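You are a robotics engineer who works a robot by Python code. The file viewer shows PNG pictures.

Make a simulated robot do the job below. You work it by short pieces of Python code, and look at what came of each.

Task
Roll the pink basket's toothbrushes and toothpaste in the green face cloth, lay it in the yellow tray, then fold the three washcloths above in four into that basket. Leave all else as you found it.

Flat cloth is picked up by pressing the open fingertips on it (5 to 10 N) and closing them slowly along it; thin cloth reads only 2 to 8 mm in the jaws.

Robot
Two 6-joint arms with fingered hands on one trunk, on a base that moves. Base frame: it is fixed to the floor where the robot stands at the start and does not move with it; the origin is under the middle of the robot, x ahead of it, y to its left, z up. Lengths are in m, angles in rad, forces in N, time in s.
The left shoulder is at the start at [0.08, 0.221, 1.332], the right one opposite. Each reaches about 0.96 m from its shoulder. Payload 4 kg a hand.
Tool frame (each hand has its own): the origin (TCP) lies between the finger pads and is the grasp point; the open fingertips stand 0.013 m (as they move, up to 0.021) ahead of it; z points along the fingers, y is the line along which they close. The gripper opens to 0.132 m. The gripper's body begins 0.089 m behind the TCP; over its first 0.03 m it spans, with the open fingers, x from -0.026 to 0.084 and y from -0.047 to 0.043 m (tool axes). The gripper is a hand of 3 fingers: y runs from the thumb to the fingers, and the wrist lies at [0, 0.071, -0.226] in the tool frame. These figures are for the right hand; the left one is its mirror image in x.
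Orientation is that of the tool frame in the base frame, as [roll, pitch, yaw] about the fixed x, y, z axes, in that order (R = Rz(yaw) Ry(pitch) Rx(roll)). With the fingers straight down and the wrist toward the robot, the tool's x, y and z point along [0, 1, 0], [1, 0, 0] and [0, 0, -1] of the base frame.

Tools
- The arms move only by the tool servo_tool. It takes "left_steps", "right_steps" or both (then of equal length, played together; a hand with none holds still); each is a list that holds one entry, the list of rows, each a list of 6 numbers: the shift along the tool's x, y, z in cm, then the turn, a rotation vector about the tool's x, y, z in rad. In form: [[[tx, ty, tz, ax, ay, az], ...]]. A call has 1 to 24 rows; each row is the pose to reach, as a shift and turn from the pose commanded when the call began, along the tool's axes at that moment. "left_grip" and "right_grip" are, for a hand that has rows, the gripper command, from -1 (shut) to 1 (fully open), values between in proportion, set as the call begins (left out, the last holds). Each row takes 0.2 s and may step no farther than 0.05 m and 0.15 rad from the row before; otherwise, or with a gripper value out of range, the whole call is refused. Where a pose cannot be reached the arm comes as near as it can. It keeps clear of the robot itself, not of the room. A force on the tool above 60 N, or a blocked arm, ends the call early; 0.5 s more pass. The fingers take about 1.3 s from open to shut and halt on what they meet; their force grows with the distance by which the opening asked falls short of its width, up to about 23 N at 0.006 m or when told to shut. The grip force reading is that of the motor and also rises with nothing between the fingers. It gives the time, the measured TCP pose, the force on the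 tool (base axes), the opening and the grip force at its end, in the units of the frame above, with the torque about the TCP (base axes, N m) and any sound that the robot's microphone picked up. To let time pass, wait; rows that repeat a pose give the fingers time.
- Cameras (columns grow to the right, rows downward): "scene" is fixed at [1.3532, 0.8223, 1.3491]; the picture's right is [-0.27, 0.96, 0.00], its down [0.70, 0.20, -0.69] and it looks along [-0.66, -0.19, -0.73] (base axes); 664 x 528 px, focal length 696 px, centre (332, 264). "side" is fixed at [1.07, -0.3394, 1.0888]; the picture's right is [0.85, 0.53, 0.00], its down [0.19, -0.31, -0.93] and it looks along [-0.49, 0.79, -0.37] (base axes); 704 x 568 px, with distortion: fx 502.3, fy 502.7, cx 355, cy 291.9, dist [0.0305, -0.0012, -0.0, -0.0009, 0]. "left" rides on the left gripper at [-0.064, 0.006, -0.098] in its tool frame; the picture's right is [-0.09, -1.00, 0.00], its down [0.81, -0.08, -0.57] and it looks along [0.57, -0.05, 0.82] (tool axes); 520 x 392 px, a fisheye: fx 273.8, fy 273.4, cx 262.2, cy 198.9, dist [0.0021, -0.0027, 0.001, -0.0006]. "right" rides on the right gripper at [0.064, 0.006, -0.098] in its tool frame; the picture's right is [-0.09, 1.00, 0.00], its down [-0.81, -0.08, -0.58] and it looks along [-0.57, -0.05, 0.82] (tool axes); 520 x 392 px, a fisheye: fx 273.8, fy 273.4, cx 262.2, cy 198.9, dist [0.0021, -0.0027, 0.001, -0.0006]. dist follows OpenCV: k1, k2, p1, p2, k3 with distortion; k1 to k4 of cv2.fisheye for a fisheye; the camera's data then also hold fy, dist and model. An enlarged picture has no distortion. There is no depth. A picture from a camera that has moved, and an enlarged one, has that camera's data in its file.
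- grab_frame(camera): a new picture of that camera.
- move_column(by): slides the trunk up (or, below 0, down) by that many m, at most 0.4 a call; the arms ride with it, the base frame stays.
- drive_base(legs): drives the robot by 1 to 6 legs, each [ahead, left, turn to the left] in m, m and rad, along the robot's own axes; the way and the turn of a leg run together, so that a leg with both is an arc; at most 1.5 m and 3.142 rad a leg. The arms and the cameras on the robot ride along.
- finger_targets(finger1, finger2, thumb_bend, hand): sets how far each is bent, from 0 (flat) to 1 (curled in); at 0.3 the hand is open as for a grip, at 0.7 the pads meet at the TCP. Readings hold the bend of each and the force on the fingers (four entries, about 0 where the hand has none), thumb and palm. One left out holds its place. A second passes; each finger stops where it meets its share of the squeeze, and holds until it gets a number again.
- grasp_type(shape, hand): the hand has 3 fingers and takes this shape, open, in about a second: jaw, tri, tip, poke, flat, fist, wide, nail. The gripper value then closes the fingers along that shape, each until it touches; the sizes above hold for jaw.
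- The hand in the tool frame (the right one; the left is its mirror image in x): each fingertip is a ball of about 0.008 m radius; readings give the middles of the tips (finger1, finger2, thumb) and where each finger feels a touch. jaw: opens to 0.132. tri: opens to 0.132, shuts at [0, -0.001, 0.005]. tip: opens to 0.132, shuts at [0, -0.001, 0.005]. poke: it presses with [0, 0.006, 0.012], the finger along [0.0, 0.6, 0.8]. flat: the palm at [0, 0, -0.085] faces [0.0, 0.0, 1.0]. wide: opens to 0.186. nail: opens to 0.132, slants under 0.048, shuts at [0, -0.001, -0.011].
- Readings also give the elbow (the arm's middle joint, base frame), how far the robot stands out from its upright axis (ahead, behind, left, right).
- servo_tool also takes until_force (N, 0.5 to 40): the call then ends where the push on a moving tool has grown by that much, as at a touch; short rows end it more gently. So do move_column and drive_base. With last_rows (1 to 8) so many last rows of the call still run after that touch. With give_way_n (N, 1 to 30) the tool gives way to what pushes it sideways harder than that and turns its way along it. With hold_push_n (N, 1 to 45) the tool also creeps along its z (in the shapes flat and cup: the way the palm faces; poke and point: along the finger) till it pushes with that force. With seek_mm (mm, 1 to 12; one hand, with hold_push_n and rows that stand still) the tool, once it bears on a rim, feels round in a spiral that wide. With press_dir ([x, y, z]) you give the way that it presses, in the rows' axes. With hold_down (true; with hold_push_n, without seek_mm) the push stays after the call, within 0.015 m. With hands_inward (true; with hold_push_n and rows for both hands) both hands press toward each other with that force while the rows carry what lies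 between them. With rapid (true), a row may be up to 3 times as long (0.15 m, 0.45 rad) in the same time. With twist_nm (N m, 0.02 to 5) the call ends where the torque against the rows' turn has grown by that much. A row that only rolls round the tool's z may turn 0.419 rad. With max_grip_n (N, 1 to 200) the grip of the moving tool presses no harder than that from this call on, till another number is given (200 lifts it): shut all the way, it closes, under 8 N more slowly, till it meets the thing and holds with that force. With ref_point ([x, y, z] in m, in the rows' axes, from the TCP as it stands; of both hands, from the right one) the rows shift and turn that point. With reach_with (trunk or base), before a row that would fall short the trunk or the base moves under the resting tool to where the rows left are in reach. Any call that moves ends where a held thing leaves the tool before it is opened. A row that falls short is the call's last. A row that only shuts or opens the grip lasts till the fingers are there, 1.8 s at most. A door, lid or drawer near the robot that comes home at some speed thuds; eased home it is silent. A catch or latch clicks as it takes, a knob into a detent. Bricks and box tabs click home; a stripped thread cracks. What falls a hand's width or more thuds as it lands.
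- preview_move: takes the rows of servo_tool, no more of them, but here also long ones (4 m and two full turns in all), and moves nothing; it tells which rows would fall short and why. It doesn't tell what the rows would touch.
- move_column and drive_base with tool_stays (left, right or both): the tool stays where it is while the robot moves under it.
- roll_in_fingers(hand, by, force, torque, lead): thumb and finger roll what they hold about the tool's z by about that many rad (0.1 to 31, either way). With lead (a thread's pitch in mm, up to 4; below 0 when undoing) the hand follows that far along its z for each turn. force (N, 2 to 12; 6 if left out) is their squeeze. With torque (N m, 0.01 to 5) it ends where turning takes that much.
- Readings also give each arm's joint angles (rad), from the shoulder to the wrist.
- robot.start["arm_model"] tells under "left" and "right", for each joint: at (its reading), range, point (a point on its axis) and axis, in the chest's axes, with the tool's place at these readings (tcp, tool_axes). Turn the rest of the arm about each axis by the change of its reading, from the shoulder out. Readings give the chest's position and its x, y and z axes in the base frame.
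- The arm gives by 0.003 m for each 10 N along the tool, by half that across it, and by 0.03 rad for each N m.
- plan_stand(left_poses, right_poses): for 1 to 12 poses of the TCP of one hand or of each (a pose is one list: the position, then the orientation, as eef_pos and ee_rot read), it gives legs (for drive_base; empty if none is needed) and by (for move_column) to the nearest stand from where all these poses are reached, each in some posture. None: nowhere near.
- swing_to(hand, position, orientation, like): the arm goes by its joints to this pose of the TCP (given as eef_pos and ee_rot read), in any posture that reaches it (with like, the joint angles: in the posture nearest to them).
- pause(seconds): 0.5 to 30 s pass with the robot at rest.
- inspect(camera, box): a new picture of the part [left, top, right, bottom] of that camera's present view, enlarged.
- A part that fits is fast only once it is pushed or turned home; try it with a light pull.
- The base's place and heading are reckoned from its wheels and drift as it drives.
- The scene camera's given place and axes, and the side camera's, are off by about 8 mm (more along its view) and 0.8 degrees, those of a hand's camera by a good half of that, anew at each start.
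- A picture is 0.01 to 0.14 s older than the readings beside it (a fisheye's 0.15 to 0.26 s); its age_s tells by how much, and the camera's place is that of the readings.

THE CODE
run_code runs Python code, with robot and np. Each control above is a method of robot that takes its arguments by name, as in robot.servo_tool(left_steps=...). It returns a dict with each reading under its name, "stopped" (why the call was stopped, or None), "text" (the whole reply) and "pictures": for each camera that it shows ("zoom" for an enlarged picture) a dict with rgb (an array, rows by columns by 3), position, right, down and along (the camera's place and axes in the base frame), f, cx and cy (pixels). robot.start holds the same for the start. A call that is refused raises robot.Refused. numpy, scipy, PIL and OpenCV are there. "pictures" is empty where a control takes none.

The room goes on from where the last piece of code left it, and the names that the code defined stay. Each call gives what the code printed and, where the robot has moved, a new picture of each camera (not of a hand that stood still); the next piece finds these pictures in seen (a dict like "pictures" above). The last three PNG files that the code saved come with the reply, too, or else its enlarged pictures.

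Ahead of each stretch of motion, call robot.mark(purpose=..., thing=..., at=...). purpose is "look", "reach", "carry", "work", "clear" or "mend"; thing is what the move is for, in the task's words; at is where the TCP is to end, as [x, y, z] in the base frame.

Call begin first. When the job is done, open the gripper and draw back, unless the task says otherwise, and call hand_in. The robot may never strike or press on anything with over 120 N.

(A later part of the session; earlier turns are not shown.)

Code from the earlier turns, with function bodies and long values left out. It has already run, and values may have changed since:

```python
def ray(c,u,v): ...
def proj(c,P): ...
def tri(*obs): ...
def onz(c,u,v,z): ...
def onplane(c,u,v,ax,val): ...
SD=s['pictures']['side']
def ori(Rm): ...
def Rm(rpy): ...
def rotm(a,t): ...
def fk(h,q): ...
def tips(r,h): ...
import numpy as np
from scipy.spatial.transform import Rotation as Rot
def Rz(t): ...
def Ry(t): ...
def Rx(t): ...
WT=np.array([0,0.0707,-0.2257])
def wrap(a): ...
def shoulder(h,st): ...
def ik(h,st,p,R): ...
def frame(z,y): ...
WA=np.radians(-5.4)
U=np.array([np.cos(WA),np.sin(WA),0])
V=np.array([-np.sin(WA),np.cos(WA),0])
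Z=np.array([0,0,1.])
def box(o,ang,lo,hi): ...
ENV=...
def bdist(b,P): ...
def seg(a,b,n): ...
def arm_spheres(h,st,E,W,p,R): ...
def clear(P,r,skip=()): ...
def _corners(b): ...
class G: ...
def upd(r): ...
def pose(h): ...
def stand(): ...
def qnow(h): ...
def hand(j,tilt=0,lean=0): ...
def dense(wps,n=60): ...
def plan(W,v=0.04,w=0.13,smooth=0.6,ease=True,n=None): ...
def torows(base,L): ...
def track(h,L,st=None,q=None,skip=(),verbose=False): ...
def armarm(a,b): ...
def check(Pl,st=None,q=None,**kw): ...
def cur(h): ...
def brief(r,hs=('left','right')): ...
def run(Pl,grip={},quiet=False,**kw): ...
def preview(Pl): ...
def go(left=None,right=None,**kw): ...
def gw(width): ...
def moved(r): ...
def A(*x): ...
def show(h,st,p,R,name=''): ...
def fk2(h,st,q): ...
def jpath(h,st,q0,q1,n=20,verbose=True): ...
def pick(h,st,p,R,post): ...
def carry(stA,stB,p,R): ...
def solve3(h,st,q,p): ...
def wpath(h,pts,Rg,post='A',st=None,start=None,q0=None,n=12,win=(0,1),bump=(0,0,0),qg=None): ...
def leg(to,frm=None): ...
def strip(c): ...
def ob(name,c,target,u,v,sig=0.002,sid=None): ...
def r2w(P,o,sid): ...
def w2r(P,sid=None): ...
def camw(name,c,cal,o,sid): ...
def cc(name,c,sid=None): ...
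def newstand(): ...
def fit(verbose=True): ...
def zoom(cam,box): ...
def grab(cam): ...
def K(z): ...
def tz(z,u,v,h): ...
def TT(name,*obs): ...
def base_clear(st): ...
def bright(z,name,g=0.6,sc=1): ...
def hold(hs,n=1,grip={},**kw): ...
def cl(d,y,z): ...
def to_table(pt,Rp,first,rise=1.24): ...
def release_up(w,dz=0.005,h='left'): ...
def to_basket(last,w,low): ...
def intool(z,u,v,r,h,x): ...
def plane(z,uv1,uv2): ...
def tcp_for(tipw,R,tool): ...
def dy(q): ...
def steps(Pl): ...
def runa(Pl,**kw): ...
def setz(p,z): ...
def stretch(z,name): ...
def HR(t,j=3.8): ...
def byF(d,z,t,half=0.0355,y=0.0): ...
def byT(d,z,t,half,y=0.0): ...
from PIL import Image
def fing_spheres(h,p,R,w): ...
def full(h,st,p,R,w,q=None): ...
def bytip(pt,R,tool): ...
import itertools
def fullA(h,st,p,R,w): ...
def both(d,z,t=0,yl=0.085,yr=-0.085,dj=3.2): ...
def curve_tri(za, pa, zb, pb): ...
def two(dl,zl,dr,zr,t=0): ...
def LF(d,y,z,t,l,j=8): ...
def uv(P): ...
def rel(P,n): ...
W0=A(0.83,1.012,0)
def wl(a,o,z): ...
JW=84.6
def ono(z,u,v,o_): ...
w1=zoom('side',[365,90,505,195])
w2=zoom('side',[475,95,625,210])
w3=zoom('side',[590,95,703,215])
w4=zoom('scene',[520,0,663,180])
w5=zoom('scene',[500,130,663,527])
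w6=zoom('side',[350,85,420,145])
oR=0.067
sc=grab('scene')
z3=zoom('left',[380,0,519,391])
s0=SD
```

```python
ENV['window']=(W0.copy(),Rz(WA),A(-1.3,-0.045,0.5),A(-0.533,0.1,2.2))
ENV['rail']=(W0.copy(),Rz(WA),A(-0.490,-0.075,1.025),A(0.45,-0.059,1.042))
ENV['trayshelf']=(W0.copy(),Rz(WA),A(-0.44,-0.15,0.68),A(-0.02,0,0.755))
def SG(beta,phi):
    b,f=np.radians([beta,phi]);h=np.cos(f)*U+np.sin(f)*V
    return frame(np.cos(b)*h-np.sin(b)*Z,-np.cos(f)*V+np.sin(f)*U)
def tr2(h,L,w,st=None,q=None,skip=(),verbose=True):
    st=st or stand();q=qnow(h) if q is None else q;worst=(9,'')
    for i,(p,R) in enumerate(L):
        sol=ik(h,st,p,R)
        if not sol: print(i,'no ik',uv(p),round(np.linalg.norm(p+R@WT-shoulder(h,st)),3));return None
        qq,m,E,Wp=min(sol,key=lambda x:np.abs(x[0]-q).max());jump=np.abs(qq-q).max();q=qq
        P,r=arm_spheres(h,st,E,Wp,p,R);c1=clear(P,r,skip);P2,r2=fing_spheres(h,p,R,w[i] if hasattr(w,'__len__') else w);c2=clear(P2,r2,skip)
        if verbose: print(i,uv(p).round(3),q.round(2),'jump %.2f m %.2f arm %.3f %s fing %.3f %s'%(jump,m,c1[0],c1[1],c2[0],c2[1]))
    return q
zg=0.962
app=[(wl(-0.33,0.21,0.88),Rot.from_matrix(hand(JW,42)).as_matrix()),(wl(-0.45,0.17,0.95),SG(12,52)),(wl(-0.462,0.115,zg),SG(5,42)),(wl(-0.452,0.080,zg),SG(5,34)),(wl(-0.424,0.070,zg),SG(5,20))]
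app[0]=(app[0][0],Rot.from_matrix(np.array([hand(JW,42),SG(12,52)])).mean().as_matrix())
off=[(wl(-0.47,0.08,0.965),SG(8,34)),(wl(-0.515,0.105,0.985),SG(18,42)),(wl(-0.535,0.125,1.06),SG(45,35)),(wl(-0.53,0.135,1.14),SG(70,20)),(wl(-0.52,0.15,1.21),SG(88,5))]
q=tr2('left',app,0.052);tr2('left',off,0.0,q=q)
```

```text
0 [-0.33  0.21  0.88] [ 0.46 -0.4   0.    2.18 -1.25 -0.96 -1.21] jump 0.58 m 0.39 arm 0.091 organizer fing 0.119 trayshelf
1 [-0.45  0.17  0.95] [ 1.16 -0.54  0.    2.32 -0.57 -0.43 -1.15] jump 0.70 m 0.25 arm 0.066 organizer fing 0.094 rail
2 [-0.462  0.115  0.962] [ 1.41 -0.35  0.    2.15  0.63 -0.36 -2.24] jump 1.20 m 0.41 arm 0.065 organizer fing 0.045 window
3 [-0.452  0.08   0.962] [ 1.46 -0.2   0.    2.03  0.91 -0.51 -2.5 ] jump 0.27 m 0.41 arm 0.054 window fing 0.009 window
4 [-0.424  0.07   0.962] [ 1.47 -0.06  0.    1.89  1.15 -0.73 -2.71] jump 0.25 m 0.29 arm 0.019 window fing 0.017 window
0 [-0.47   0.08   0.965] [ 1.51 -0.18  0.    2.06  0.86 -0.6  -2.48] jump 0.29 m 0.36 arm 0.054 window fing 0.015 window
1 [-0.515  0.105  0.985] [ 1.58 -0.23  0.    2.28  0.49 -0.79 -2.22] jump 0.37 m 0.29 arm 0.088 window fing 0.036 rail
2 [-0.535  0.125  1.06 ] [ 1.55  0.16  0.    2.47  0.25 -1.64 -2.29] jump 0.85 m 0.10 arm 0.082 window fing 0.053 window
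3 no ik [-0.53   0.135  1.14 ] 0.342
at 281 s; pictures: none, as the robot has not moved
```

```python
st=stand()
off=[(wl(-0.47,0.08,0.965),SG(8,34)),(wl(-0.512,0.105,0.99),SG(20,40)),(wl(-0.528,0.122,1.06),SG(45,32)),(wl(-0.528,0.13,1.14),SG(66,20)),(wl(-0.525,0.14,1.21),SG(78,10)),(wl(-0.52,0.17,1.27),SG(85,5))]
for cz in(1.46,1.54):
    s2=(st[0],st[1],st[2],cz);print(cz)
    q=tr2('left',app[1:],0.052,st=s2);tr2('left',off,0.0,st=s2,q=q)
```

```text
1.46
0 [-0.45  0.17  0.95] [ 1.16 -0.49  0.    1.83 -1.85 -0.23  0.19] jump 1.98 m 0.66 arm 0.066 organizer fing 0.094 rail
1 [-0.462  0.115  0.962] [ 1.41 -0.31  0.    1.66 -0.98  0.26 -0.68] jump 0.87 m 0.45 arm 0.065 organizer fing 0.045 window
2 [-0.452  0.08   0.962] [ 1.46 -0.17  0.    1.55 -1.29  0.41 -0.39] jump 0.31 m 0.41 arm 0.054 window fing 0.009 window
3 [-0.424  0.07   0.962] [ 1.47 -0.03  0.    1.41 -1.43  0.66 -0.29] jump 0.25 m 0.39 arm 0.019 window fing 0.017 window
0 [-0.47   0.08   0.965] [ 1.51 -0.17  0.    1.59 -1.51  0.45 -0.21] jump 0.22 m 0.36 arm 0.054 window fing 0.015 window
1 [-0.512  0.105  0.99 ] [ 1.58 -0.27  0.    1.89 -2.27  0.49  0.43] jump 0.76 m 0.29 arm 0.084 window fing 0.032 rail
2 [-0.528  0.122  1.06 ] [ 1.54 -0.13  0.    2.22 -2.82  1.14  0.67] jump 0.65 m 0.04 arm 0.075 window fing 0.047 window
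3 [-0.528  0.13   1.14 ] [ 1.42  0.17  0.    2.32  0.13 -1.7  -2.65] jump 3.31 m 0.25 arm 0.056 window fing 0.040 window
4 no ik [-0.525  0.14   1.21 ] 0.35
1.54
0 [-0.45  0.17  0.95] [ 1.16 -0.4   0.    1.52  0.68  0.36 -2.32] jump 2.01 m 0.69 arm 0.066 organizer fing 0.094 rail
1 [-0.462  0.115  0.962] [ 1.41 -0.21  0.    1.33 -0.52  0.44 -1.16] jump 1.20 m 0.45 arm 0.065 organizer fing 0.045 window
2 [-0.452  0.08   0.962] [ 1.46 -0.07  0.    1.19 -0.85  0.54 -0.88] jump 0.33 m 0.41 arm 0.054 window fing 0.009 window
3 [-0.424  0.07   0.962] [ 1.47  0.08  0.    1.02 -1.12  0.74 -0.69] jump 0.27 m 0.39 arm 0.019 window fing 0.017 window
0 [-0.47   0.08   0.965] [ 1.51 -0.09  0.    1.26 -1.05  0.52 -0.73] jump 0.24 m 0.36 arm 0.054 window fing 0.015 window
1 [-0.512  0.105  0.99 ] [ 1.58 -0.24  0.    1.62 -1.83  0.38 -0.06] jump 0.78 m 0.29 arm 0.084 window fing 0.032 rail
2 [-0.528  0.122  1.06 ] [ 1.54 -0.19  0.    2.03 -2.77  0.91  0.57] jump 0.94 m 0.09 arm 0.075 window fing 0.047 window
3 [-0.528  0.13   1.14 ] [ 1.42  0.02  0.    2.21  0.13 -1.44 -2.68] jump 3.25 m 0.32 arm 0.056 window fing 0.040 window
4 [-0.525  0.14   1.21 ] [ 1.33  0.2   0.    2.29  0.04 -1.77 -2.86] jump 0.33 m 0.14 arm 0.054 window fing 0.043 window
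5 no ik [-0.52  0.17  1.27] 0.329
at 281 s; pictures: none, as the robot has not moved
```

```python
def solB(h,st,p,R,sgn=1):
    s=[x for x in ik(h,st,p,R) if x[0][5]*sgn>0 and x[0][3]>0.15 and abs(x[0][0])<1.87]
    return s[0] if s else None
def trB(h,L,w,st,skip=(),sgn=1):
    for i,(p,R) in enumerate(L):
        s=solB(h,st,p,R,sgn);d=np.linalg.norm(p+R@WT-shoulder(h,st))
        if s is None: print(i,uv(p).round(3),'none d=%.3f'%d);continue
        qq,m,E,Wp=s;P,r=arm_spheres(h,st,E,Wp,p,R);c1=clear(P,r,skip);P2,r2=fing_spheres(h,p,R,w);c2=clear(P2,r2,skip)
        print(i,uv(p).round(3),qq.round(2),'d %.3f m %.2f arm %.3f %s fing %.3f %s'%(d,m,c1[0],c1[1],c2[0],c2[1]))
def S(cz,x=0.168,y=0.272,th=0.14): return (x,y,th,cz)
off=[(wl(-0.47,0.08,0.965),SG(8,32)),(wl(-0.512,0.105,0.99),SG(18,34)),(wl(-0.528,0.122,1.06),SG(35,22)),(wl(-0.528,0.13,1.14),SG(48,12)),(wl(-0.525,0.135,1.21),SG(55,5)),(wl(-0.50,0.20,1.25),SG(55,-10))]
for cz in(1.40,1.50,1.57):
    print(cz);trB('left',app[1:],0.052,S(cz));trB('left',off,0.0,S(cz))
for nm,a in(('blue',-0.142),('orange',0.145)):
    for cz in(1.25,1.40,1.5): print(nm,cz,end=' ');trB('left',[(wl(a,0.07,zg),SG(5,20))],0.05,S(cz))
```

```text
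1.4
0 [-0.45  0.17  0.95] [ 1.15 -0.53  0.    2.04  1.96  0.25  2.64] d 0.442 m 0.36 arm 0.066 organizer fing 0.094 rail
1 [-0.462  0.115  0.962] [ 1.41 -0.35  0.    1.87 -1.68  0.21  0.04] d 0.487 m 0.46 arm 0.065 organizer fing 0.045 window
2 [-0.452  0.08   0.962] [ 1.45 -0.2   0.    1.76 -1.7   0.4   0.06] d 0.517 m 0.41 arm 0.054 window fing 0.009 window
3 [-0.424  0.07   0.962] [ 1.47 -0.06  0.    1.62 -1.66  0.66  0.01] d 0.549 m 0.40 arm 0.019 window fing 0.017 window
0 [-0.47   0.08   0.965] [ 1.53 -0.18  0.    1.78 -1.84  0.51  0.16] d 0.511 m 0.34 arm 0.050 window fing 0.013 window
1 [-0.512  0.105  0.99 ] [ 1.64 -0.23  0.    2.01 -2.24  0.71  0.45] d 0.451 m 0.23 arm 0.076 window fing 0.033 rail
2 [-0.528  0.122  1.06 ] [ 1.68 -0.03  0.    2.21 -2.46  1.27  0.54] d 0.390 m 0.19 arm 0.067 window fing 0.041 window
3 [-0.528  0.13   1.14 ] [ 1.62  0.24  0.    2.31 -2.54  1.71  0.56] d 0.361 m 0.25 arm 0.056 window fing 0.039 window
4 [-0.525  0.135  1.21 ] [ 1.57  0.48  0.    2.31 -2.53  1.98  0.57] d 0.359 m 0.03 arm 0.051 window fing 0.039 window
5 [-0.5   0.2   1.25] none d=0.330
1.5
0 [-0.45  0.17  0.95] [ 1.15 -0.45  0.    1.68  0.93  0.29 -2.58] d 0.535 m 0.42 arm 0.066 organizer fing 0.094 rail
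1 [-0.462  0.115  0.962] [ 1.41 -0.27  0.    1.51 -0.69  0.34 -0.98] d 0.575 m 0.46 arm 0.065 organizer fing 0.045 window
2 [-0.452  0.08   0.962] [ 1.45 -0.13  0.    1.38 -1.04  0.46 -0.66] d 0.601 m 0.41 arm 0.054 window fing 0.009 window
3 [-0.424  0.07   0.962] [ 1.47  0.01  0.    1.24 -1.27  0.69 -0.49] d 0.629 m 0.40 arm 0.019 window fing 0.017 window
0 [-0.47   0.08   0.965] [ 1.53 -0.12  0.    1.42 -1.31  0.51 -0.45] d 0.593 m 0.34 arm 0.050 window fing 0.013 window
1 [-0.512  0.105  0.99 ] [ 1.64 -0.22  0.    1.7  -1.89  0.57  0.02] d 0.530 m 0.23 arm 0.076 window fing 0.033 rail
2 [-0.528  0.122  1.06 ] [ 1.68 -0.13  0.    2.   -2.37  1.04  0.32] d 0.452 m 0.19 arm 0.067 window fing 0.041 window
3 [-0.528  0.13   1.14 ] [ 1.62  0.05  0.    2.18 -2.54  1.44  0.38] d 0.399 m 0.25 arm 0.056 window fing 0.039 window
4 [-0.525  0.135  1.21 ] [ 1.57  0.23  0.    2.27 -2.57  1.73  0.4 ] d 0.374 m 0.28 arm 0.051 window fing 0.039 window
5 [-0.5   0.2   1.25] [ 1.57  0.27  0.    2.39 -2.36  1.94  0.39] d 0.334 m 0.06 arm 0.099 window fing 0.098 window
1.57
0 [-0.45  0.17  0.95] [ 1.15 -0.35  0.    1.38  0.56  0.44 -2.19] d 0.601 m 0.71 arm 0.066 organizer fing 0.094 rail
1 [-0.462  0.115  0.962] [ 1.41 -0.16  0.    1.18 -0.43  0.53 -1.27] d 0.639 m 0.46 arm 0.065 organizer fing 0.045 window
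2 [-0.452  0.08   0.962] [ 1.45 -0.01  0.    1.03 -0.73  0.61 -1.03] d 0.662 m 0.41 arm 0.054 window fing 0.009 window
3 [-0.424  0.07   0.962] [ 1.47  0.15  0.    0.82 -1.    0.81 -0.86] d 0.687 m 0.40 arm 0.019 window fing 0.017 window
0 [-0.47   0.08   0.965] [ 1.53 -0.02  0.    1.08 -0.96  0.62 -0.85] d 0.653 m 0.34 arm 0.050 window fing 0.013 window
1 [-0.512  0.105  0.99 ] [ 1.64 -0.16  0.    1.44 -1.55  0.54 -0.38] d 0.590 m 0.23 arm 0.076 window fing 0.033 rail
2 [-0.528  0.122  1.06 ] [ 1.68 -0.15  0.    1.81 -2.27  0.9   0.13] d 0.502 m 0.19 arm 0.067 window fing 0.041 window
3 [-0.528  0.13   1.14 ] [ 1.62 -0.04  0.    2.05 -2.52  1.27  0.25] d 0.437 m 0.25 arm 0.056 window fing 0.039 window
4 [-0.525  0.135  1.21 ] [ 1.57  0.1   0.    2.18 -2.58  1.55  0.28] d 0.400 m 0.28 arm 0.051 window fing 0.039 window
5 [-0.5   0.2   1.25] [ 1.57  0.1   0.    2.33 -2.4   1.77  0.23] d 0.354 m 0.23 arm 0.099 window fing 0.098 window
blue 1.25 0 [-0.142  0.07   0.962] none d=0.501
blue 1.4 0 [-0.142  0.07   0.962] [0.75 0.12 0.   1.41 1.98 0.07 2.68] d 0.595 m 0.32 arm 0.018 rail fing 0.023 wall
blue 1.5 0 [-0.142  0.07   0.962] [ 0.75  0.22  0.    0.97  0.21  0.32 -1.83] d 0.669 m 0.94 arm 0.018 rail fing 0.023 wall
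orange 1.25 0 [0.145 0.07  0.962] [0.36 0.76 0.   0.85 1.81 0.47 2.86] d 0.684 m 0.15 arm 0.018 rail fing 0.023 wall
orange 1.4 0 [0.145 0.07  0.962] none d=0.756
orange 1.5 0 [0.145 0.07  0.962] none d=0.815
at 281 s; pictures: none, as the robot has not moved
```

```python
def byTh(a,o,z,R,w): return bytip(wl(a,o,z),R,[0,-(w/2+0.009),0.004])
zg=0.966
robot.mark(purpose='reach',thing='red washcloth',at=[float(x) for x in wl(-0.426,0.082,zg)])
r=moved(robot.move_column(by=0.19))
st=stand()
T1=byTh(-0.476,0.105,zg,SG(6,46),0.08);T2=byTh(-0.471,0.036,zg,SG(5,44),0.08);Gp=(wl(-0.426,0.082,zg),SG(4,16))
for x in(T1,T2,Gp): show('left',st,*x)
qg=solB('left',st,*T1)[0]
Wp=wpath('left',[wl(-0.34,0.195,0.985),T1[0]],T1[1],qg=qg,n=14)
q=tr2('left',Wp+[T2,(0.5*(T2[0]+Gp[0]),SG(5,30)),Gp],0.08)
```

```text
t 283.6 stopped: None chest [0.1674, 0.273, 1.4965]
  left [0.5839, 0.8648, 1.0046] F [-0.5, 0.1, 0.2] w 0.0627 g 0.0 q [0.297, 0.007, 0.0, 1.691, -1.335, -1.072, -1.792]
  right [0.7197, 0.1295, 0.9701] F [-1.0, 0.3, 0.0] w 0.0702 g 0.1 q [-0.108, -0.019, 0.0, 1.902, -0.382, -1.196, -2.621]
  | stops so far: 1
[0.1682, 0.2698, 0.14]
 d=0.549 
    [ 1.2639 -0.3707  0.      1.6217  0.0281  0.2398 -1.6651] 0.6 0.071 organizer
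 d=0.584 
    [ 1.2958 -0.1885  0.      1.4652 -0.2637  0.235  -1.3743] 0.57 0.053 rail
 d=0.627 
    [ 1.502   0.0138  0.      1.2458  1.8161 -0.7846  2.7063] 0.3 0.024 window
    [ 1.502   0.0138  0.      1.2458 -1.3255  0.7846 -0.4353] 0.37 0.024 window
0 [-0.248  0.177  1.002] [ 0.34 -0.08  0.    1.8  -1.24 -0.98 -1.78] jump 0.11 m 0.77 arm 0.136 rail fing 0.052 rail
1 [-0.264  0.182  0.999] [ 0.41 -0.16  0.    1.88 -1.15 -0.89 -1.77] jump 0.10 m 0.69 arm 0.136 rail fing 0.057 rail
2 [-0.28   0.187  0.996] [ 0.48 -0.22  0.    1.94 -1.05 -0.79 -1.76] jump 0.10 m 0.63 arm 0.135 rail fing 0.060 rail
3 [-0.296  0.19   0.993] [ 0.56 -0.28  0.    1.98 -0.95 -0.7  -1.75] jump 0.10 m 0.59 arm 0.134 rail fing 0.063 rail
4 [-0.312  0.192  0.99 ] [ 0.64 -0.32  0.    2.   -0.85 -0.61 -1.74] jump 0.10 m 0.56 arm 0.132 rail fing 0.066 rail
5 [-0.327  0.194  0.987] [ 0.73 -0.36  0.    2.01 -0.75 -0.51 -1.73] jump 0.10 m 0.55 arm 0.130 rail fing 0.067 rail
6 [-0.342  0.195  0.985] [ 0.82 -0.4   0.    2.01 -0.66 -0.42 -1.73] jump 0.10 m 0.55 arm 0.130 rail fing 0.068 rail
7 [-0.357  0.194  0.982] [ 0.9  -0.43  0.    1.99 -0.56 -0.32 -1.72] jump 0.10 m 0.57 arm 0.130 rail fing 0.069 rail
8 [-0.372  0.191  0.979] [ 0.99 -0.45  0.    1.96 -0.46 -0.23 -1.71] jump 0.10 m 0.60 arm 0.128 rail fing 0.069 rail
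9 [-0.386  0.185  0.977] [ 1.07 -0.45  0.    1.92 -0.36 -0.14 -1.7 ] jump 0.10 m 0.65 arm 0.126 rail fing 0.067 rail
10 [-0.401  0.176  0.974] [ 1.13 -0.45  0.    1.86 -0.27 -0.04 -1.69] jump 0.10 m 0.71 arm 0.112 organizer fing 0.064 rail
11 [-0.415  0.166  0.972] [ 1.19 -0.43  0.    1.79 -0.17  0.05 -1.68] jump 0.10 m 0.68 arm 0.098 organizer fing 0.062 rail
12 [-0.43   0.155  0.969] [ 1.23 -0.4   0.    1.71 -0.07  0.15 -1.67] jump 0.10 m 0.63 arm 0.084 organizer fing 0.059 rail
13 [-0.444  0.142  0.966] [ 1.26 -0.37  0.    1.62  0.03  0.24 -1.67] jump 0.10 m 0.60 arm 0.071 organizer fing 0.057 rail
14 [-0.44   0.074  0.966] [ 1.3  -0.19  0.    1.47 -0.26  0.24 -1.37] jump 0.29 m 0.57 arm 0.053 rail fing 0.015 window
15 [-0.433  0.078  0.966] [ 1.43 -0.11  0.    1.39 -1.14  0.48 -0.57] jump 0.87 m 0.44 arm 0.043 rail fing 0.018 window
16 [-0.426  0.082  0.966] [ 1.5   0.01  0.    1.25 -1.33  0.78 -0.44] jump 0.30 m 0.37 arm 0.024 window fing 0.018 window
at 284 s; pictures: scene, right, left, side
```

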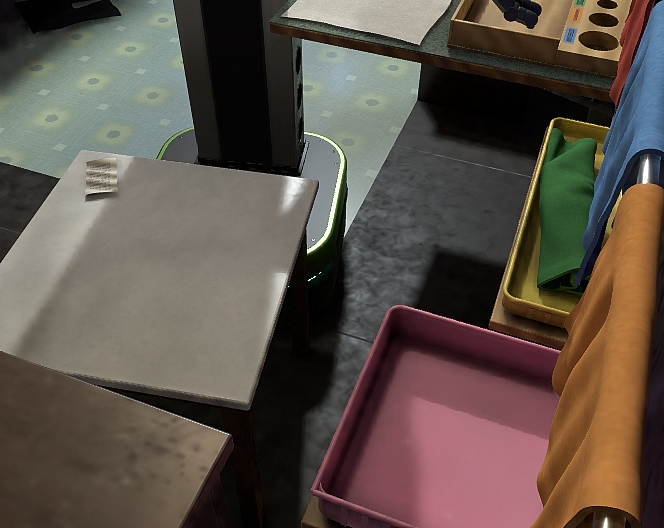

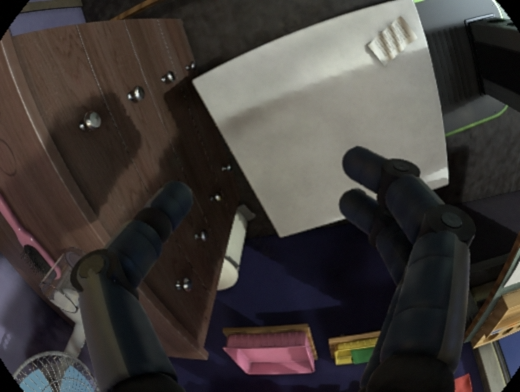

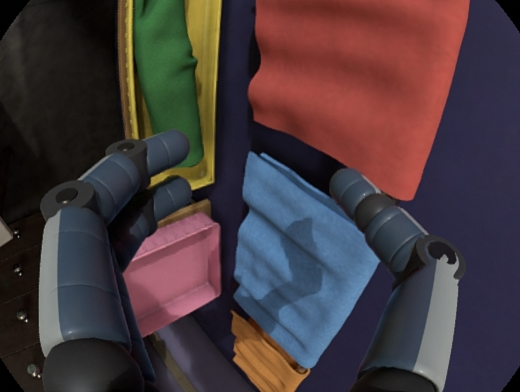

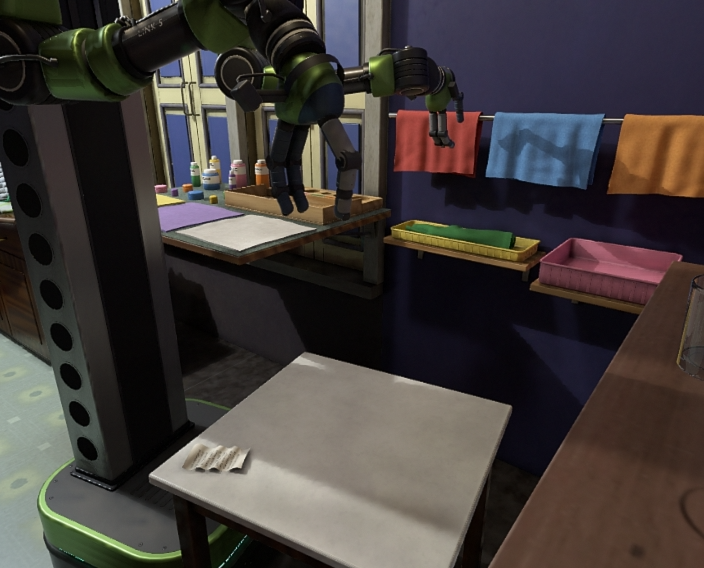

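```python
w1=zoom('side',[375,100,455,190]);bright(w1,'a.png',0.6)
z3=zoom('left',[110,0,240,200]);bright(z3,'b.png',0.5)
T1=byTh(-0.476,0.105,zg+0.002,SG(12,46),0.08);T2=byTh(-0.471,0.036,zg,SG(11,44),0.08)
qg=solB('left',st,*T1)[0];print(qg)
Wp=wpath('left',[wl(-0.34,0.195,0.985),T1[0]],T1[1],qg=qg,n=14)
Pl=go(left=Wp,v=0.03,w=0.12,smooth=0.3)
res=check(Pl);pv=preview(Pl)
if res['left']['ok'] and 'short' not in pv['text']:
    r=run(Pl,grip={'left':gw(0.08)})
    z4=grab('left');bright(z4,'c.png',0.7,2)
```

```text
[ 1.2528 -0.3898  0.      1.7156  0.2938  0.0889 -1.9953]
left 15 rows {'ok': np.True_, 'clear': (0.085, 'organizer', 14), 'margin': 0.536, 'jump': 0.31, 'q': array([ 1.2528, -0.3898,  0.    ,  1.7156,  0.2938,  0.0889, -1.9953])}
 arm-arm 0.195
preview: every row is in reach
left fingertips at the last pose, as now bent (base frame): [[0.404, 0.885, 0.956], [0.407, 0.889, 0.98], [0.353, 0.947, 0.968]]
  left miss [-0.0004  0.0009 -0.0001] 0.006
t 287.1 stopped: None chest [0.1678, 0.2723, 1.4962]
  left [0.3747, 0.9134, 0.9687] F [-0.2, -0.6, -1.0] w 0.0795 g 0.0 q [1.258, -0.382, 0.0, 1.714, 0.213, 0.082, -1.913]
  | left joints allow a turn about the tool's z of: [2.793, 0.0]
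  | stops so far: 1
at 287 s; pictures: scene, left, side, a.png, b.png, c.png
```

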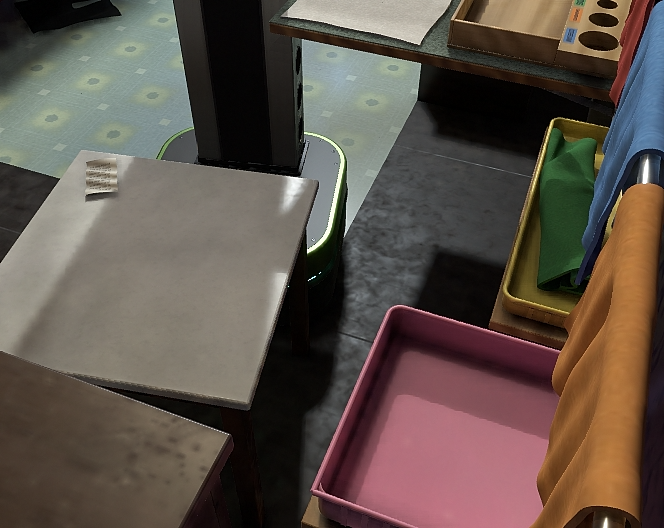

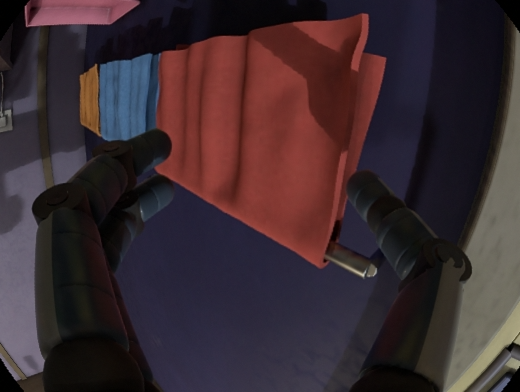

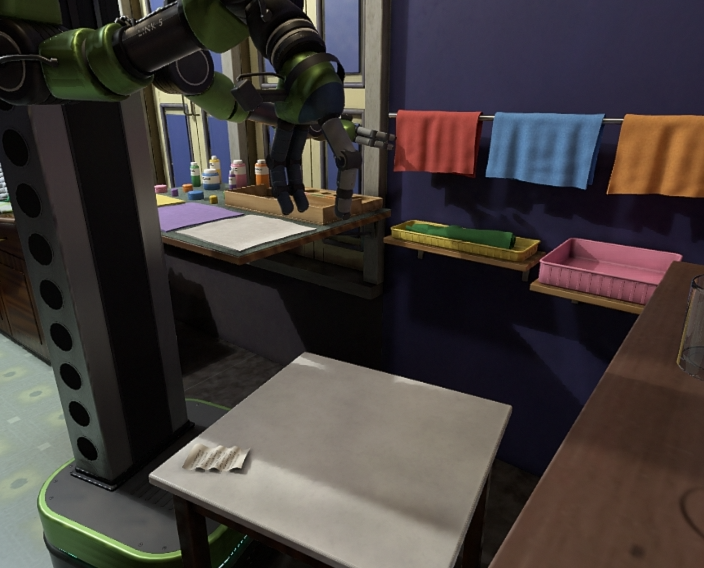

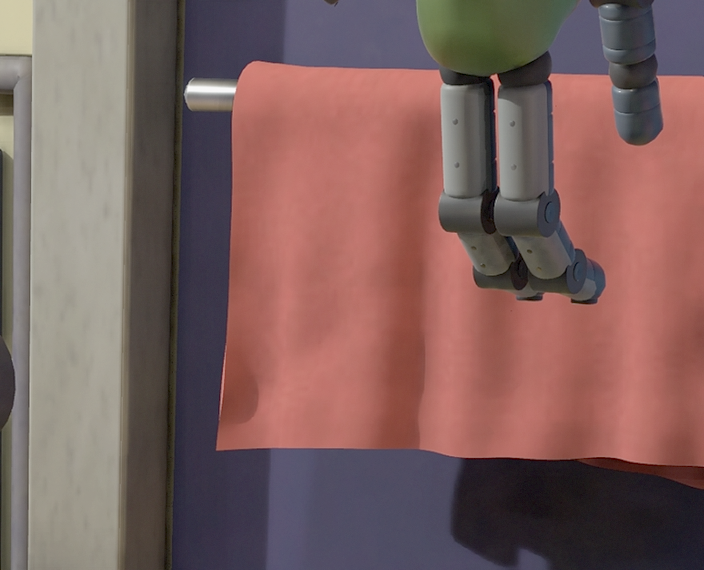

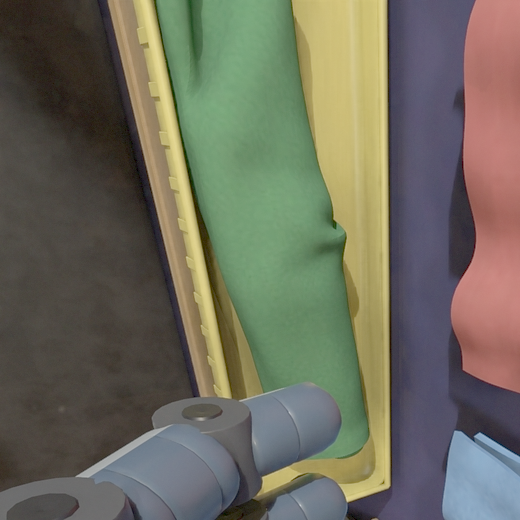

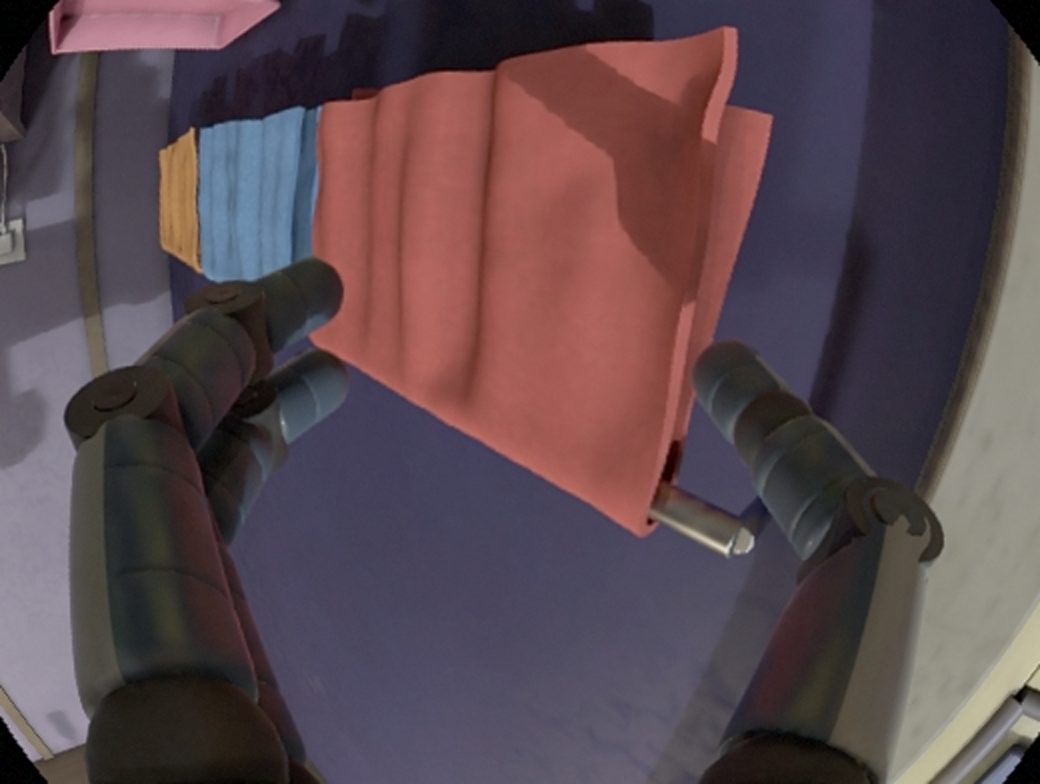

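```python
print('rail end',uv(TT('',(z4,745/2,541/2),(w1,185,95))))
print('front corner',uv(TT('',(z4,730/2,28/2),(w1,217,449))))
print('top corner',uv(TT('',(z4,644/2,533/2),(w1,252,62))))
def ona(z,u,v,a_):
    c=K(z);o,dn=ray(c,u,v)[:2];t=(a_-(o-W0)@U)/(dn@U);return uv(o+t*dn)
print('front edge',[ona(z4,u/2,v/2,-0.457) for u,v in[(712,135),(684,320),(665,440)]],[ono(z4,u/2,v/2,0.081) for u,v in[(712,135),(684,320),(665,440)]])
print('back edge',[ona(z4,u/2,v/2,-0.457) for u,v in[(772,115),(735,250),(712,340),(683,445)]],[ono(z4,u/2,v/2,0.054) for u,v in[(772,115),(735,250),(712,340),(683,445)]])
print('side edge',[ono(w1,u,v,0.081) for u,v in[(232,150),(228,280),(222,380)]])
# frame front corner: vertical line seen by both cameras
def vline(z,u,v):
    o,dn=ray(K(z),u,v)[:2];return o[:2],dn[:2]
for (u,v) in[(1012,30),(985,300),(925,470)]:
    o1,d1=vline(z4,u/2,v/2);o2,d2=vline(w1,128,200);t=np.linalg.solve(np.column_stack([d1,-d2]),o2-o1);print('frame',uv(np.r_[o1+t[0]*d1,1.0]))
print([uv(t) for t in tips(G.r,'left')])
```

```text
[0.3394 0.9892 1.0308] 0.001
rail end [-0.4863  0.0688  1.0308]
 [0.3701 0.969  0.88  ] 0.0021
front corner [-0.4538  0.0861  0.88  ]
 [0.3752 0.9831 1.0455] 0.0006
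top corner [-0.45    0.0715  1.0455]
front edge [array([-0.457 ,  0.0964,  0.9108]), array([-0.457 ,  0.0949,  0.9598]), array([-0.457 ,  0.0902,  0.9971])] [array([-0.4497,  0.081 ,  0.9087]), array([-0.4505,  0.081 ,  0.9631]), array([-0.4529,  0.081 ,  1.0017])]
back edge [array([-0.457 ,  0.0538,  0.8955]), array([-0.457 ,  0.068 ,  0.9406]), array([-0.457 ,  0.072 ,  0.9686]), array([-0.457 ,  0.0754,  1.0035])] [array([-0.4571,  0.054 ,  0.8956]), array([-0.4516,  0.054 ,  0.9416]), array([-0.4499,  0.054 ,  0.9733]), array([-0.4484,  0.054 ,  1.0142])]
side edge [array([-0.4533,  0.081 ,  1.0099]), array([-0.4533,  0.081 ,  0.9552]), array([-0.4548,  0.081 ,  0.9118])]
frame [-0.5308  0.0489  1.    ]
frame [-0.5335  0.0451  1.    ]
frame [-0.5324  0.0466  1.    ]
[array([-0.4079,  0.1728,  0.9563]), array([-0.4036,  0.1689,  0.9798]), array([-0.4765,  0.104 ,  0.9674])]
at 287 s; pictures: none, as the robot has not moved
```

```python
T2=byTh(-0.468,0.037,zg,SG(9,44),0.08);Gp=(wl(-0.426,0.081,zg),SG(4,16))
Tm=byTh(-0.452,0.032,zg,SG(6,31),0.08)
Pl=go(left=[T2,Tm,Gp],v=0.016,w=0.06,smooth=0.4)
res=check(Pl);q=tr2('left',Pl['left'],0.08);pv=preview(Pl)
```

```text
left 14 rows {'ok': np.True_, 'clear': (0.023, 'window', 13), 'margin': 0.365, 'jump': 0.33, 'q': array([ 1.5025,  0.0182,  0.    ,  1.2417, -1.3261,  0.785 , -0.4347])}
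 arm-arm 0.21
0 [-0.443  0.134  0.969] [ 1.26 -0.37  0.    1.7   0.17  0.09 -1.87] jump 0.05 m 0.61 arm 0.084 organizer fing 0.051 rail
1 [-0.441  0.118  0.968] [ 1.27 -0.32  0.    1.65 -0.02  0.09 -1.67] jump 0.19 m 0.60 arm 0.082 organizer fing 0.045 rail
2 [-0.44   0.102  0.968] [ 1.27 -0.28  0.    1.61 -0.17  0.1  -1.52] jump 0.15 m 0.59 arm 0.072 rail fing 0.039 window
3 [-0.438  0.087  0.967] [ 1.28 -0.24  0.    1.56 -0.28  0.12 -1.41] jump 0.11 m 0.59 arm 0.058 rail fing 0.026 window
4 [-0.436  0.076  0.967] [ 1.29 -0.2   0.    1.52 -0.52  0.15 -1.17] jump 0.24 m 0.57 arm 0.048 rail fing 0.018 window
5 [-0.435  0.075  0.967] [ 1.33 -0.18  0.    1.5  -0.85  0.22 -0.84] jump 0.33 m 0.54 arm 0.046 rail fing 0.017 window
6 [-0.433  0.076  0.966] [ 1.36 -0.16  0.    1.47 -1.02  0.3  -0.68] jump 0.17 m 0.51 arm 0.043 rail fing 0.017 window
7 [-0.431  0.076  0.966] [ 1.39 -0.13  0.    1.43 -1.11  0.38 -0.59] jump 0.09 m 0.48 arm 0.041 rail fing 0.018 window
8 [-0.43   0.076  0.966] [ 1.42 -0.11  0.    1.4  -1.18  0.47 -0.54] jump 0.08 m 0.45 arm 0.039 rail fing 0.020 window
9 [-0.429  0.078  0.966] [ 1.44 -0.08  0.    1.37 -1.23  0.55 -0.49] jump 0.08 m 0.42 arm 0.038 rail fing 0.019 window
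10 [-0.428  0.079  0.966] [ 1.47 -0.05  0.    1.33 -1.27  0.63 -0.46] jump 0.08 m 0.40 arm 0.034 window fing 0.019 window
11 [-0.427  0.08   0.966] [ 1.49 -0.02  0.    1.29 -1.3   0.7  -0.45] jump 0.08 m 0.38 arm 0.028 window fing 0.019 window
12 [-0.426  0.081  0.966] [ 1.5   0.01  0.    1.26 -1.32  0.76 -0.44] jump 0.06 m 0.37 arm 0.024 window fing 0.019 window
13 [-0.426  0.081  0.966] [ 1.5   0.02  0.    1.24 -1.33  0.78 -0.43] jump 0.03 m 0.37 arm 0.023 window fing 0.018 window
preview: every row is in reach
left fingertips at the last pose, as now bent (base frame): [[0.413, 0.926, 0.954], [0.414, 0.926, 0.978], [0.395, 1.021, 0.966]]
at 287 s; pictures: scene, side
```

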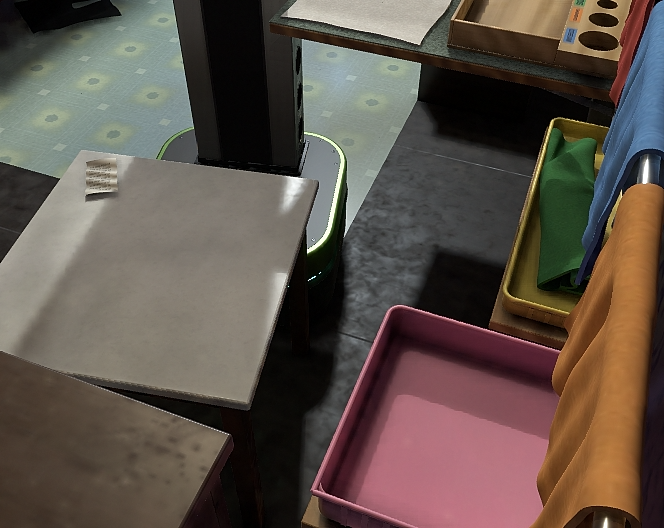

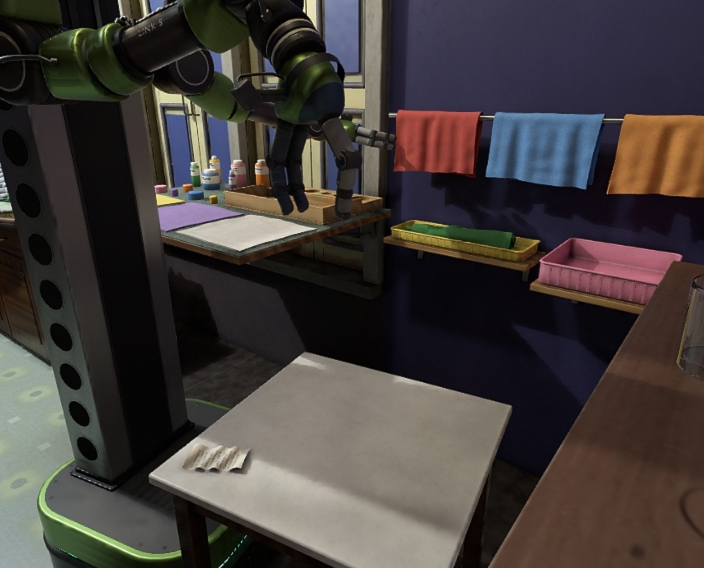

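```python
robot.mark(purpose='reach',thing='red washcloth',at=[float(x) for x in Gp[0]])
r=run(Pl)
print([uv(t) for t in tips(G.r,'left')])
z4=grab('left');bright(z4,'c.png',0.7,2)
```

```text
left miss [0.0011 0.0016 0.0005] 0.006
t 290.2 stopped: None chest [0.1674, 0.2733, 1.4949]
  left [0.3994, 0.973, 0.9665] F [0.9, 0.3, 0.6] w 0.0796 g 0.1 q [1.501, 0.023, 0.0, 1.243, -1.33, 0.784, -0.424]
  | left joints allow a turn about the tool's z of: [1.396, -2.967]
  | stops so far: 1
[array([-0.4079,  0.1244,  0.9546]), array([-0.4055,  0.1241,  0.9787]), array([-0.4347,  0.0311,  0.9657])]
at 290 s; pictures: scene, left, side, c.png
```

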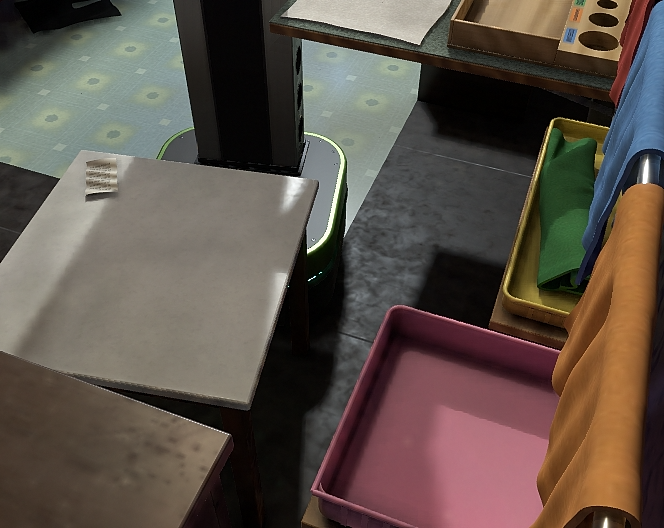

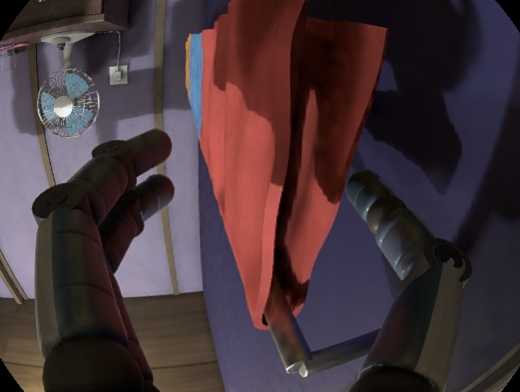

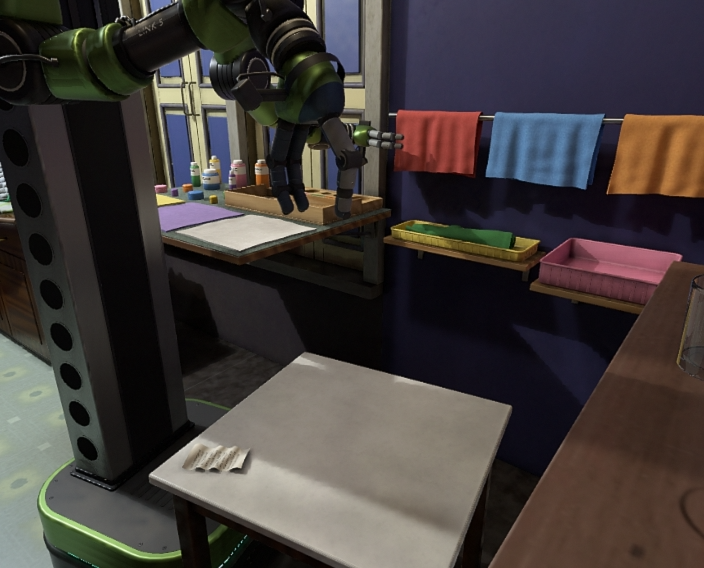

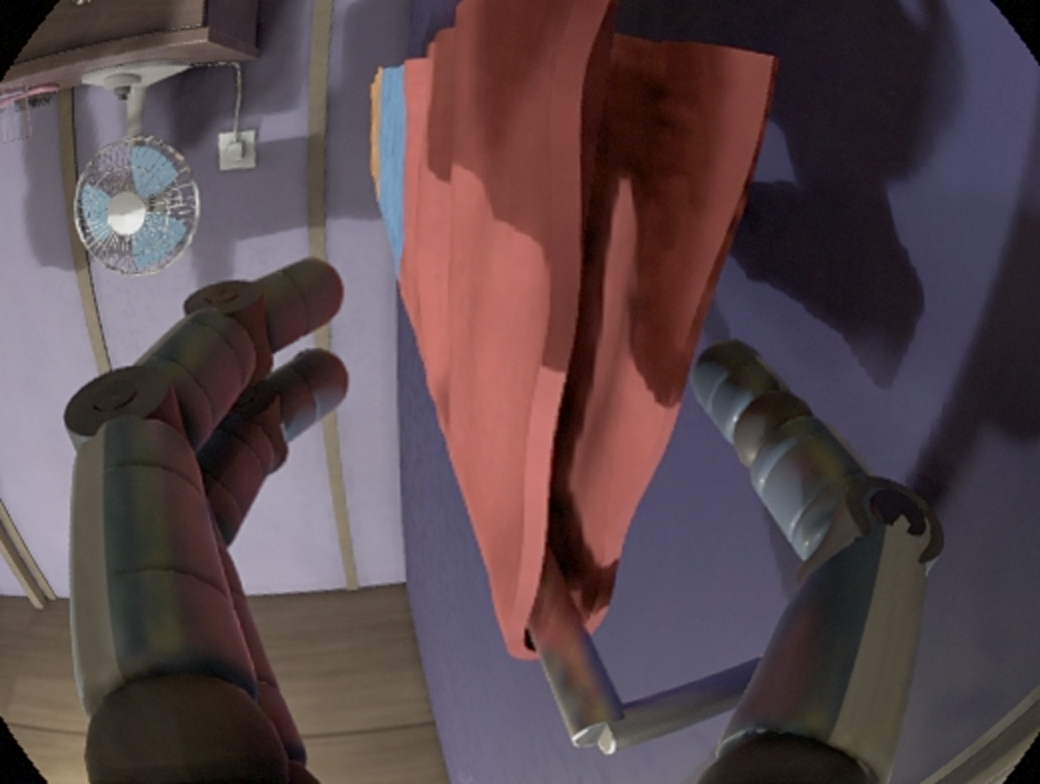

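```python
print('bracket',[uv(tz(z4,u/2,v/2,1.031)) for u,v in[(620,730),(750,682)]])
ENV['bracket']=(W0.copy(),Rz(WA),A(-0.490,-0.07,1.023),A(-0.474,0,1.039))
oR,zR=0.068,1.0315
def solN(h,st,p,R,qref):
    s=[x for x in ik(h,st,p,R) if x[0][3]>0.15]
    return min(s,key=lambda x:np.abs(x[0][4:]-np.array(qref)).max()) if s else None
def ev(h,st,p,R,w,qref,skip=('rail',)):
    s=solN(h,st,p,R,qref);d=np.linalg.norm(p+R@WT-shoulder(h,st))
    if s is None: return None
    q,m,E,Wp=s;P,r=arm_spheres(h,st,E,Wp,p,R);P2,r2=fing_spheres(h,p,R,w);P=np.vstack([P,P2]);r=np.r_[r,r2]
    return dict(q=q,m=m,d=d,c=clear(P,r,skip),S=(P,r))
for b in[(0.168,0.272,35),(0.165,0.29,45),(0.15,0.32,50),(0.15,0.32,57)]:
    print('== stand',b,base_clear((b[0],b[1],np.radians(b[2]))))
    for nm,ac in(('red',-0.331),('blue',-0.047)):
        best=[]
        for cz,tL,tR,lL,lR in itertools.product((1.3,1.4),(30,45),(35,45,55),(-10,-25),(-10,5,20)):
            s2=(b[0],b[1],np.radians(b[2]),cz)
            a=ev('left',s2,wl(ac-0.088,oR,zR),hand(JW,tL,lL),0.04,(-0.5,-0.8,-2.2));c=ev('right',s2,wl(ac+0.088,oR,zR),hand(JW+180,-tR,lR),0.04,(0,-1.4,0))
            if a and c:
                aa=armarm(a['S'],c['S']);sc_=min(aa,0.712-a['d'],0.712-c['d'],a['c'][0],c['c'][0],0.1*a['m'],0.1*c['m'],0.03)-0.0002*tR
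                best.append((round(sc_,3),cz,tL,tR,lL,lR,'aa %.3f dL %.3f dR %.3f'%(aa,a['d'],c['d']),a['q'].round(2),c['q'].round(2)))
        best.sort(key=lambda x:-x[0]);print(nm,*(best[:2] if best else ['none']),sep='\n   ')
```

```text
bracket [array([-0.4841,  0.0634,  1.031 ]), array([-0.4828,  0.024 ,  1.031 ])]
== stand (0.168, 0.272, 35) (0.017, 0.095)
red
   (np.float64(-0.013), 1.3, 30, 55, -10, 20, 'aa 0.024 dL 0.420 dR 0.714', array([ 0.28,  0.32,  0.  ,  2.11, -0.52, -1.29, -2.61]), array([-0.75,  1.2 ,  0.  ,  0.49, -0.31, -1.39, -0.15]))
   (np.float64(-0.013), 1.3, 30, 55, -25, 20, 'aa 0.054 dL 0.404 dR 0.714', array([ 0.36,  0.25,  0.  ,  2.17, -0.36, -1.2 , -2.43]), array([-0.75,  1.2 ,  0.  ,  0.49, -0.31, -1.39, -0.15]))
blue
   none
== stand (0.165, 0.29, 45) (0.008, 0.099)
red
   (np.float64(0.019), 1.3, 30, 55, -10, 5, 'aa 0.061 dL 0.444 dR 0.664', array([ 0.02,  0.37,  0.  ,  2.03, -0.59, -1.29, -2.54]), array([-0.52,  0.96,  0.  ,  1.02, -0.04, -1.71, -0.2 ]))
   (np.float64(0.019), 1.3, 30, 55, -25, 5, 'aa 0.071 dL 0.425 dR 0.664', array([ 0.1 ,  0.29,  0.  ,  2.1 , -0.45, -1.2 , -2.36]), array([-0.52,  0.96,  0.  ,  1.02, -0.04, -1.71, -0.2 ]))
blue
   none
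== stand (0.15, 0.32, 50) (0.003, 0.082)
red
   (np.float64(0.021), 1.4, 30, 45, -25, 20, 'aa 0.052 dL 0.470 dR 0.662', array([-0.08,  0.16,  0.  ,  1.94, -0.62, -0.99, -2.13]), array([-0.49,  0.82,  0.  ,  1.03, -0.34, -1.71, -0.2 ]))
   (0.021, 1.4, 45, 45, -25, 20, 'aa 0.052 dL 0.483 dR 0.662', array([-0.18,  0.09,  0.  ,  1.89, -1.08, -0.87, -1.75]), array([-0.49,  0.82,  0.  ,  1.03, -0.34, -1.71, -0.2 ]))
blue
   (np.float64(-0.006), 1.3, 30, 55, -25, 20, 'aa 0.032 dL 0.645 dR 0.707', array([-0.44,  0.83,  0.  ,  1.14, -0.96, -1.13, -1.77]), array([-0.06,  1.15,  0.  ,  0.6 , -0.15, -1.35, -0.59]))
   (np.float64(-0.006), 1.3, 45, 55, -25, 20, 'aa 0.014 dL 0.657 dR 0.707', array([-0.5 ,  0.8 ,  0.  ,  1.06, -1.33, -1.12, -1.5 ]), array([-0.06,  1.15,  0.  ,  0.6 , -0.15, -1.35, -0.59]))
== stand (0.15, 0.32, 57) (0.003, 0.099)
red
   (np.float64(0.019), 1.4, 30, 55, -10, 5, 'aa 0.061 dL 0.513 dR 0.612', array([-0.28,  0.31,  0.  ,  1.77, -0.76, -1.09, -2.27]), array([-0.28,  0.64,  0.  ,  1.32, -0.03, -1.69, -0.23]))
   (np.float64(0.019), 1.4, 30, 55, -25, 5, 'aa 0.071 dL 0.495 dR 0.612', array([-0.22,  0.23,  0.  ,  1.84, -0.64, -0.97, -2.1 ]), array([-0.28,  0.64,  0.  ,  1.32, -0.03, -1.69, -0.23]))
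blue
   (np.float64(0.018), 1.3, 30, 55, -25, 20, 'aa 0.029 dL 0.672 dR 0.681', array([-0.55,  0.93,  0.  ,  0.95, -0.99, -1.07, -1.69]), array([ 0.07,  1.01,  0.  ,  0.88, -0.15, -1.49, -0.62]))
   (np.float64(-0.0), 1.4, 30, 55, -25, 20, 'aa 0.033 dL 0.698 dR 0.701', array([-0.55,  0.9 ,  0.  ,  0.72, -1.14, -0.94, -1.42]), array([ 0.07,  0.97,  0.  ,  0.68, -0.15, -1.24, -0.58]))
at 290 s; pictures: none, as the robot has not moved
```

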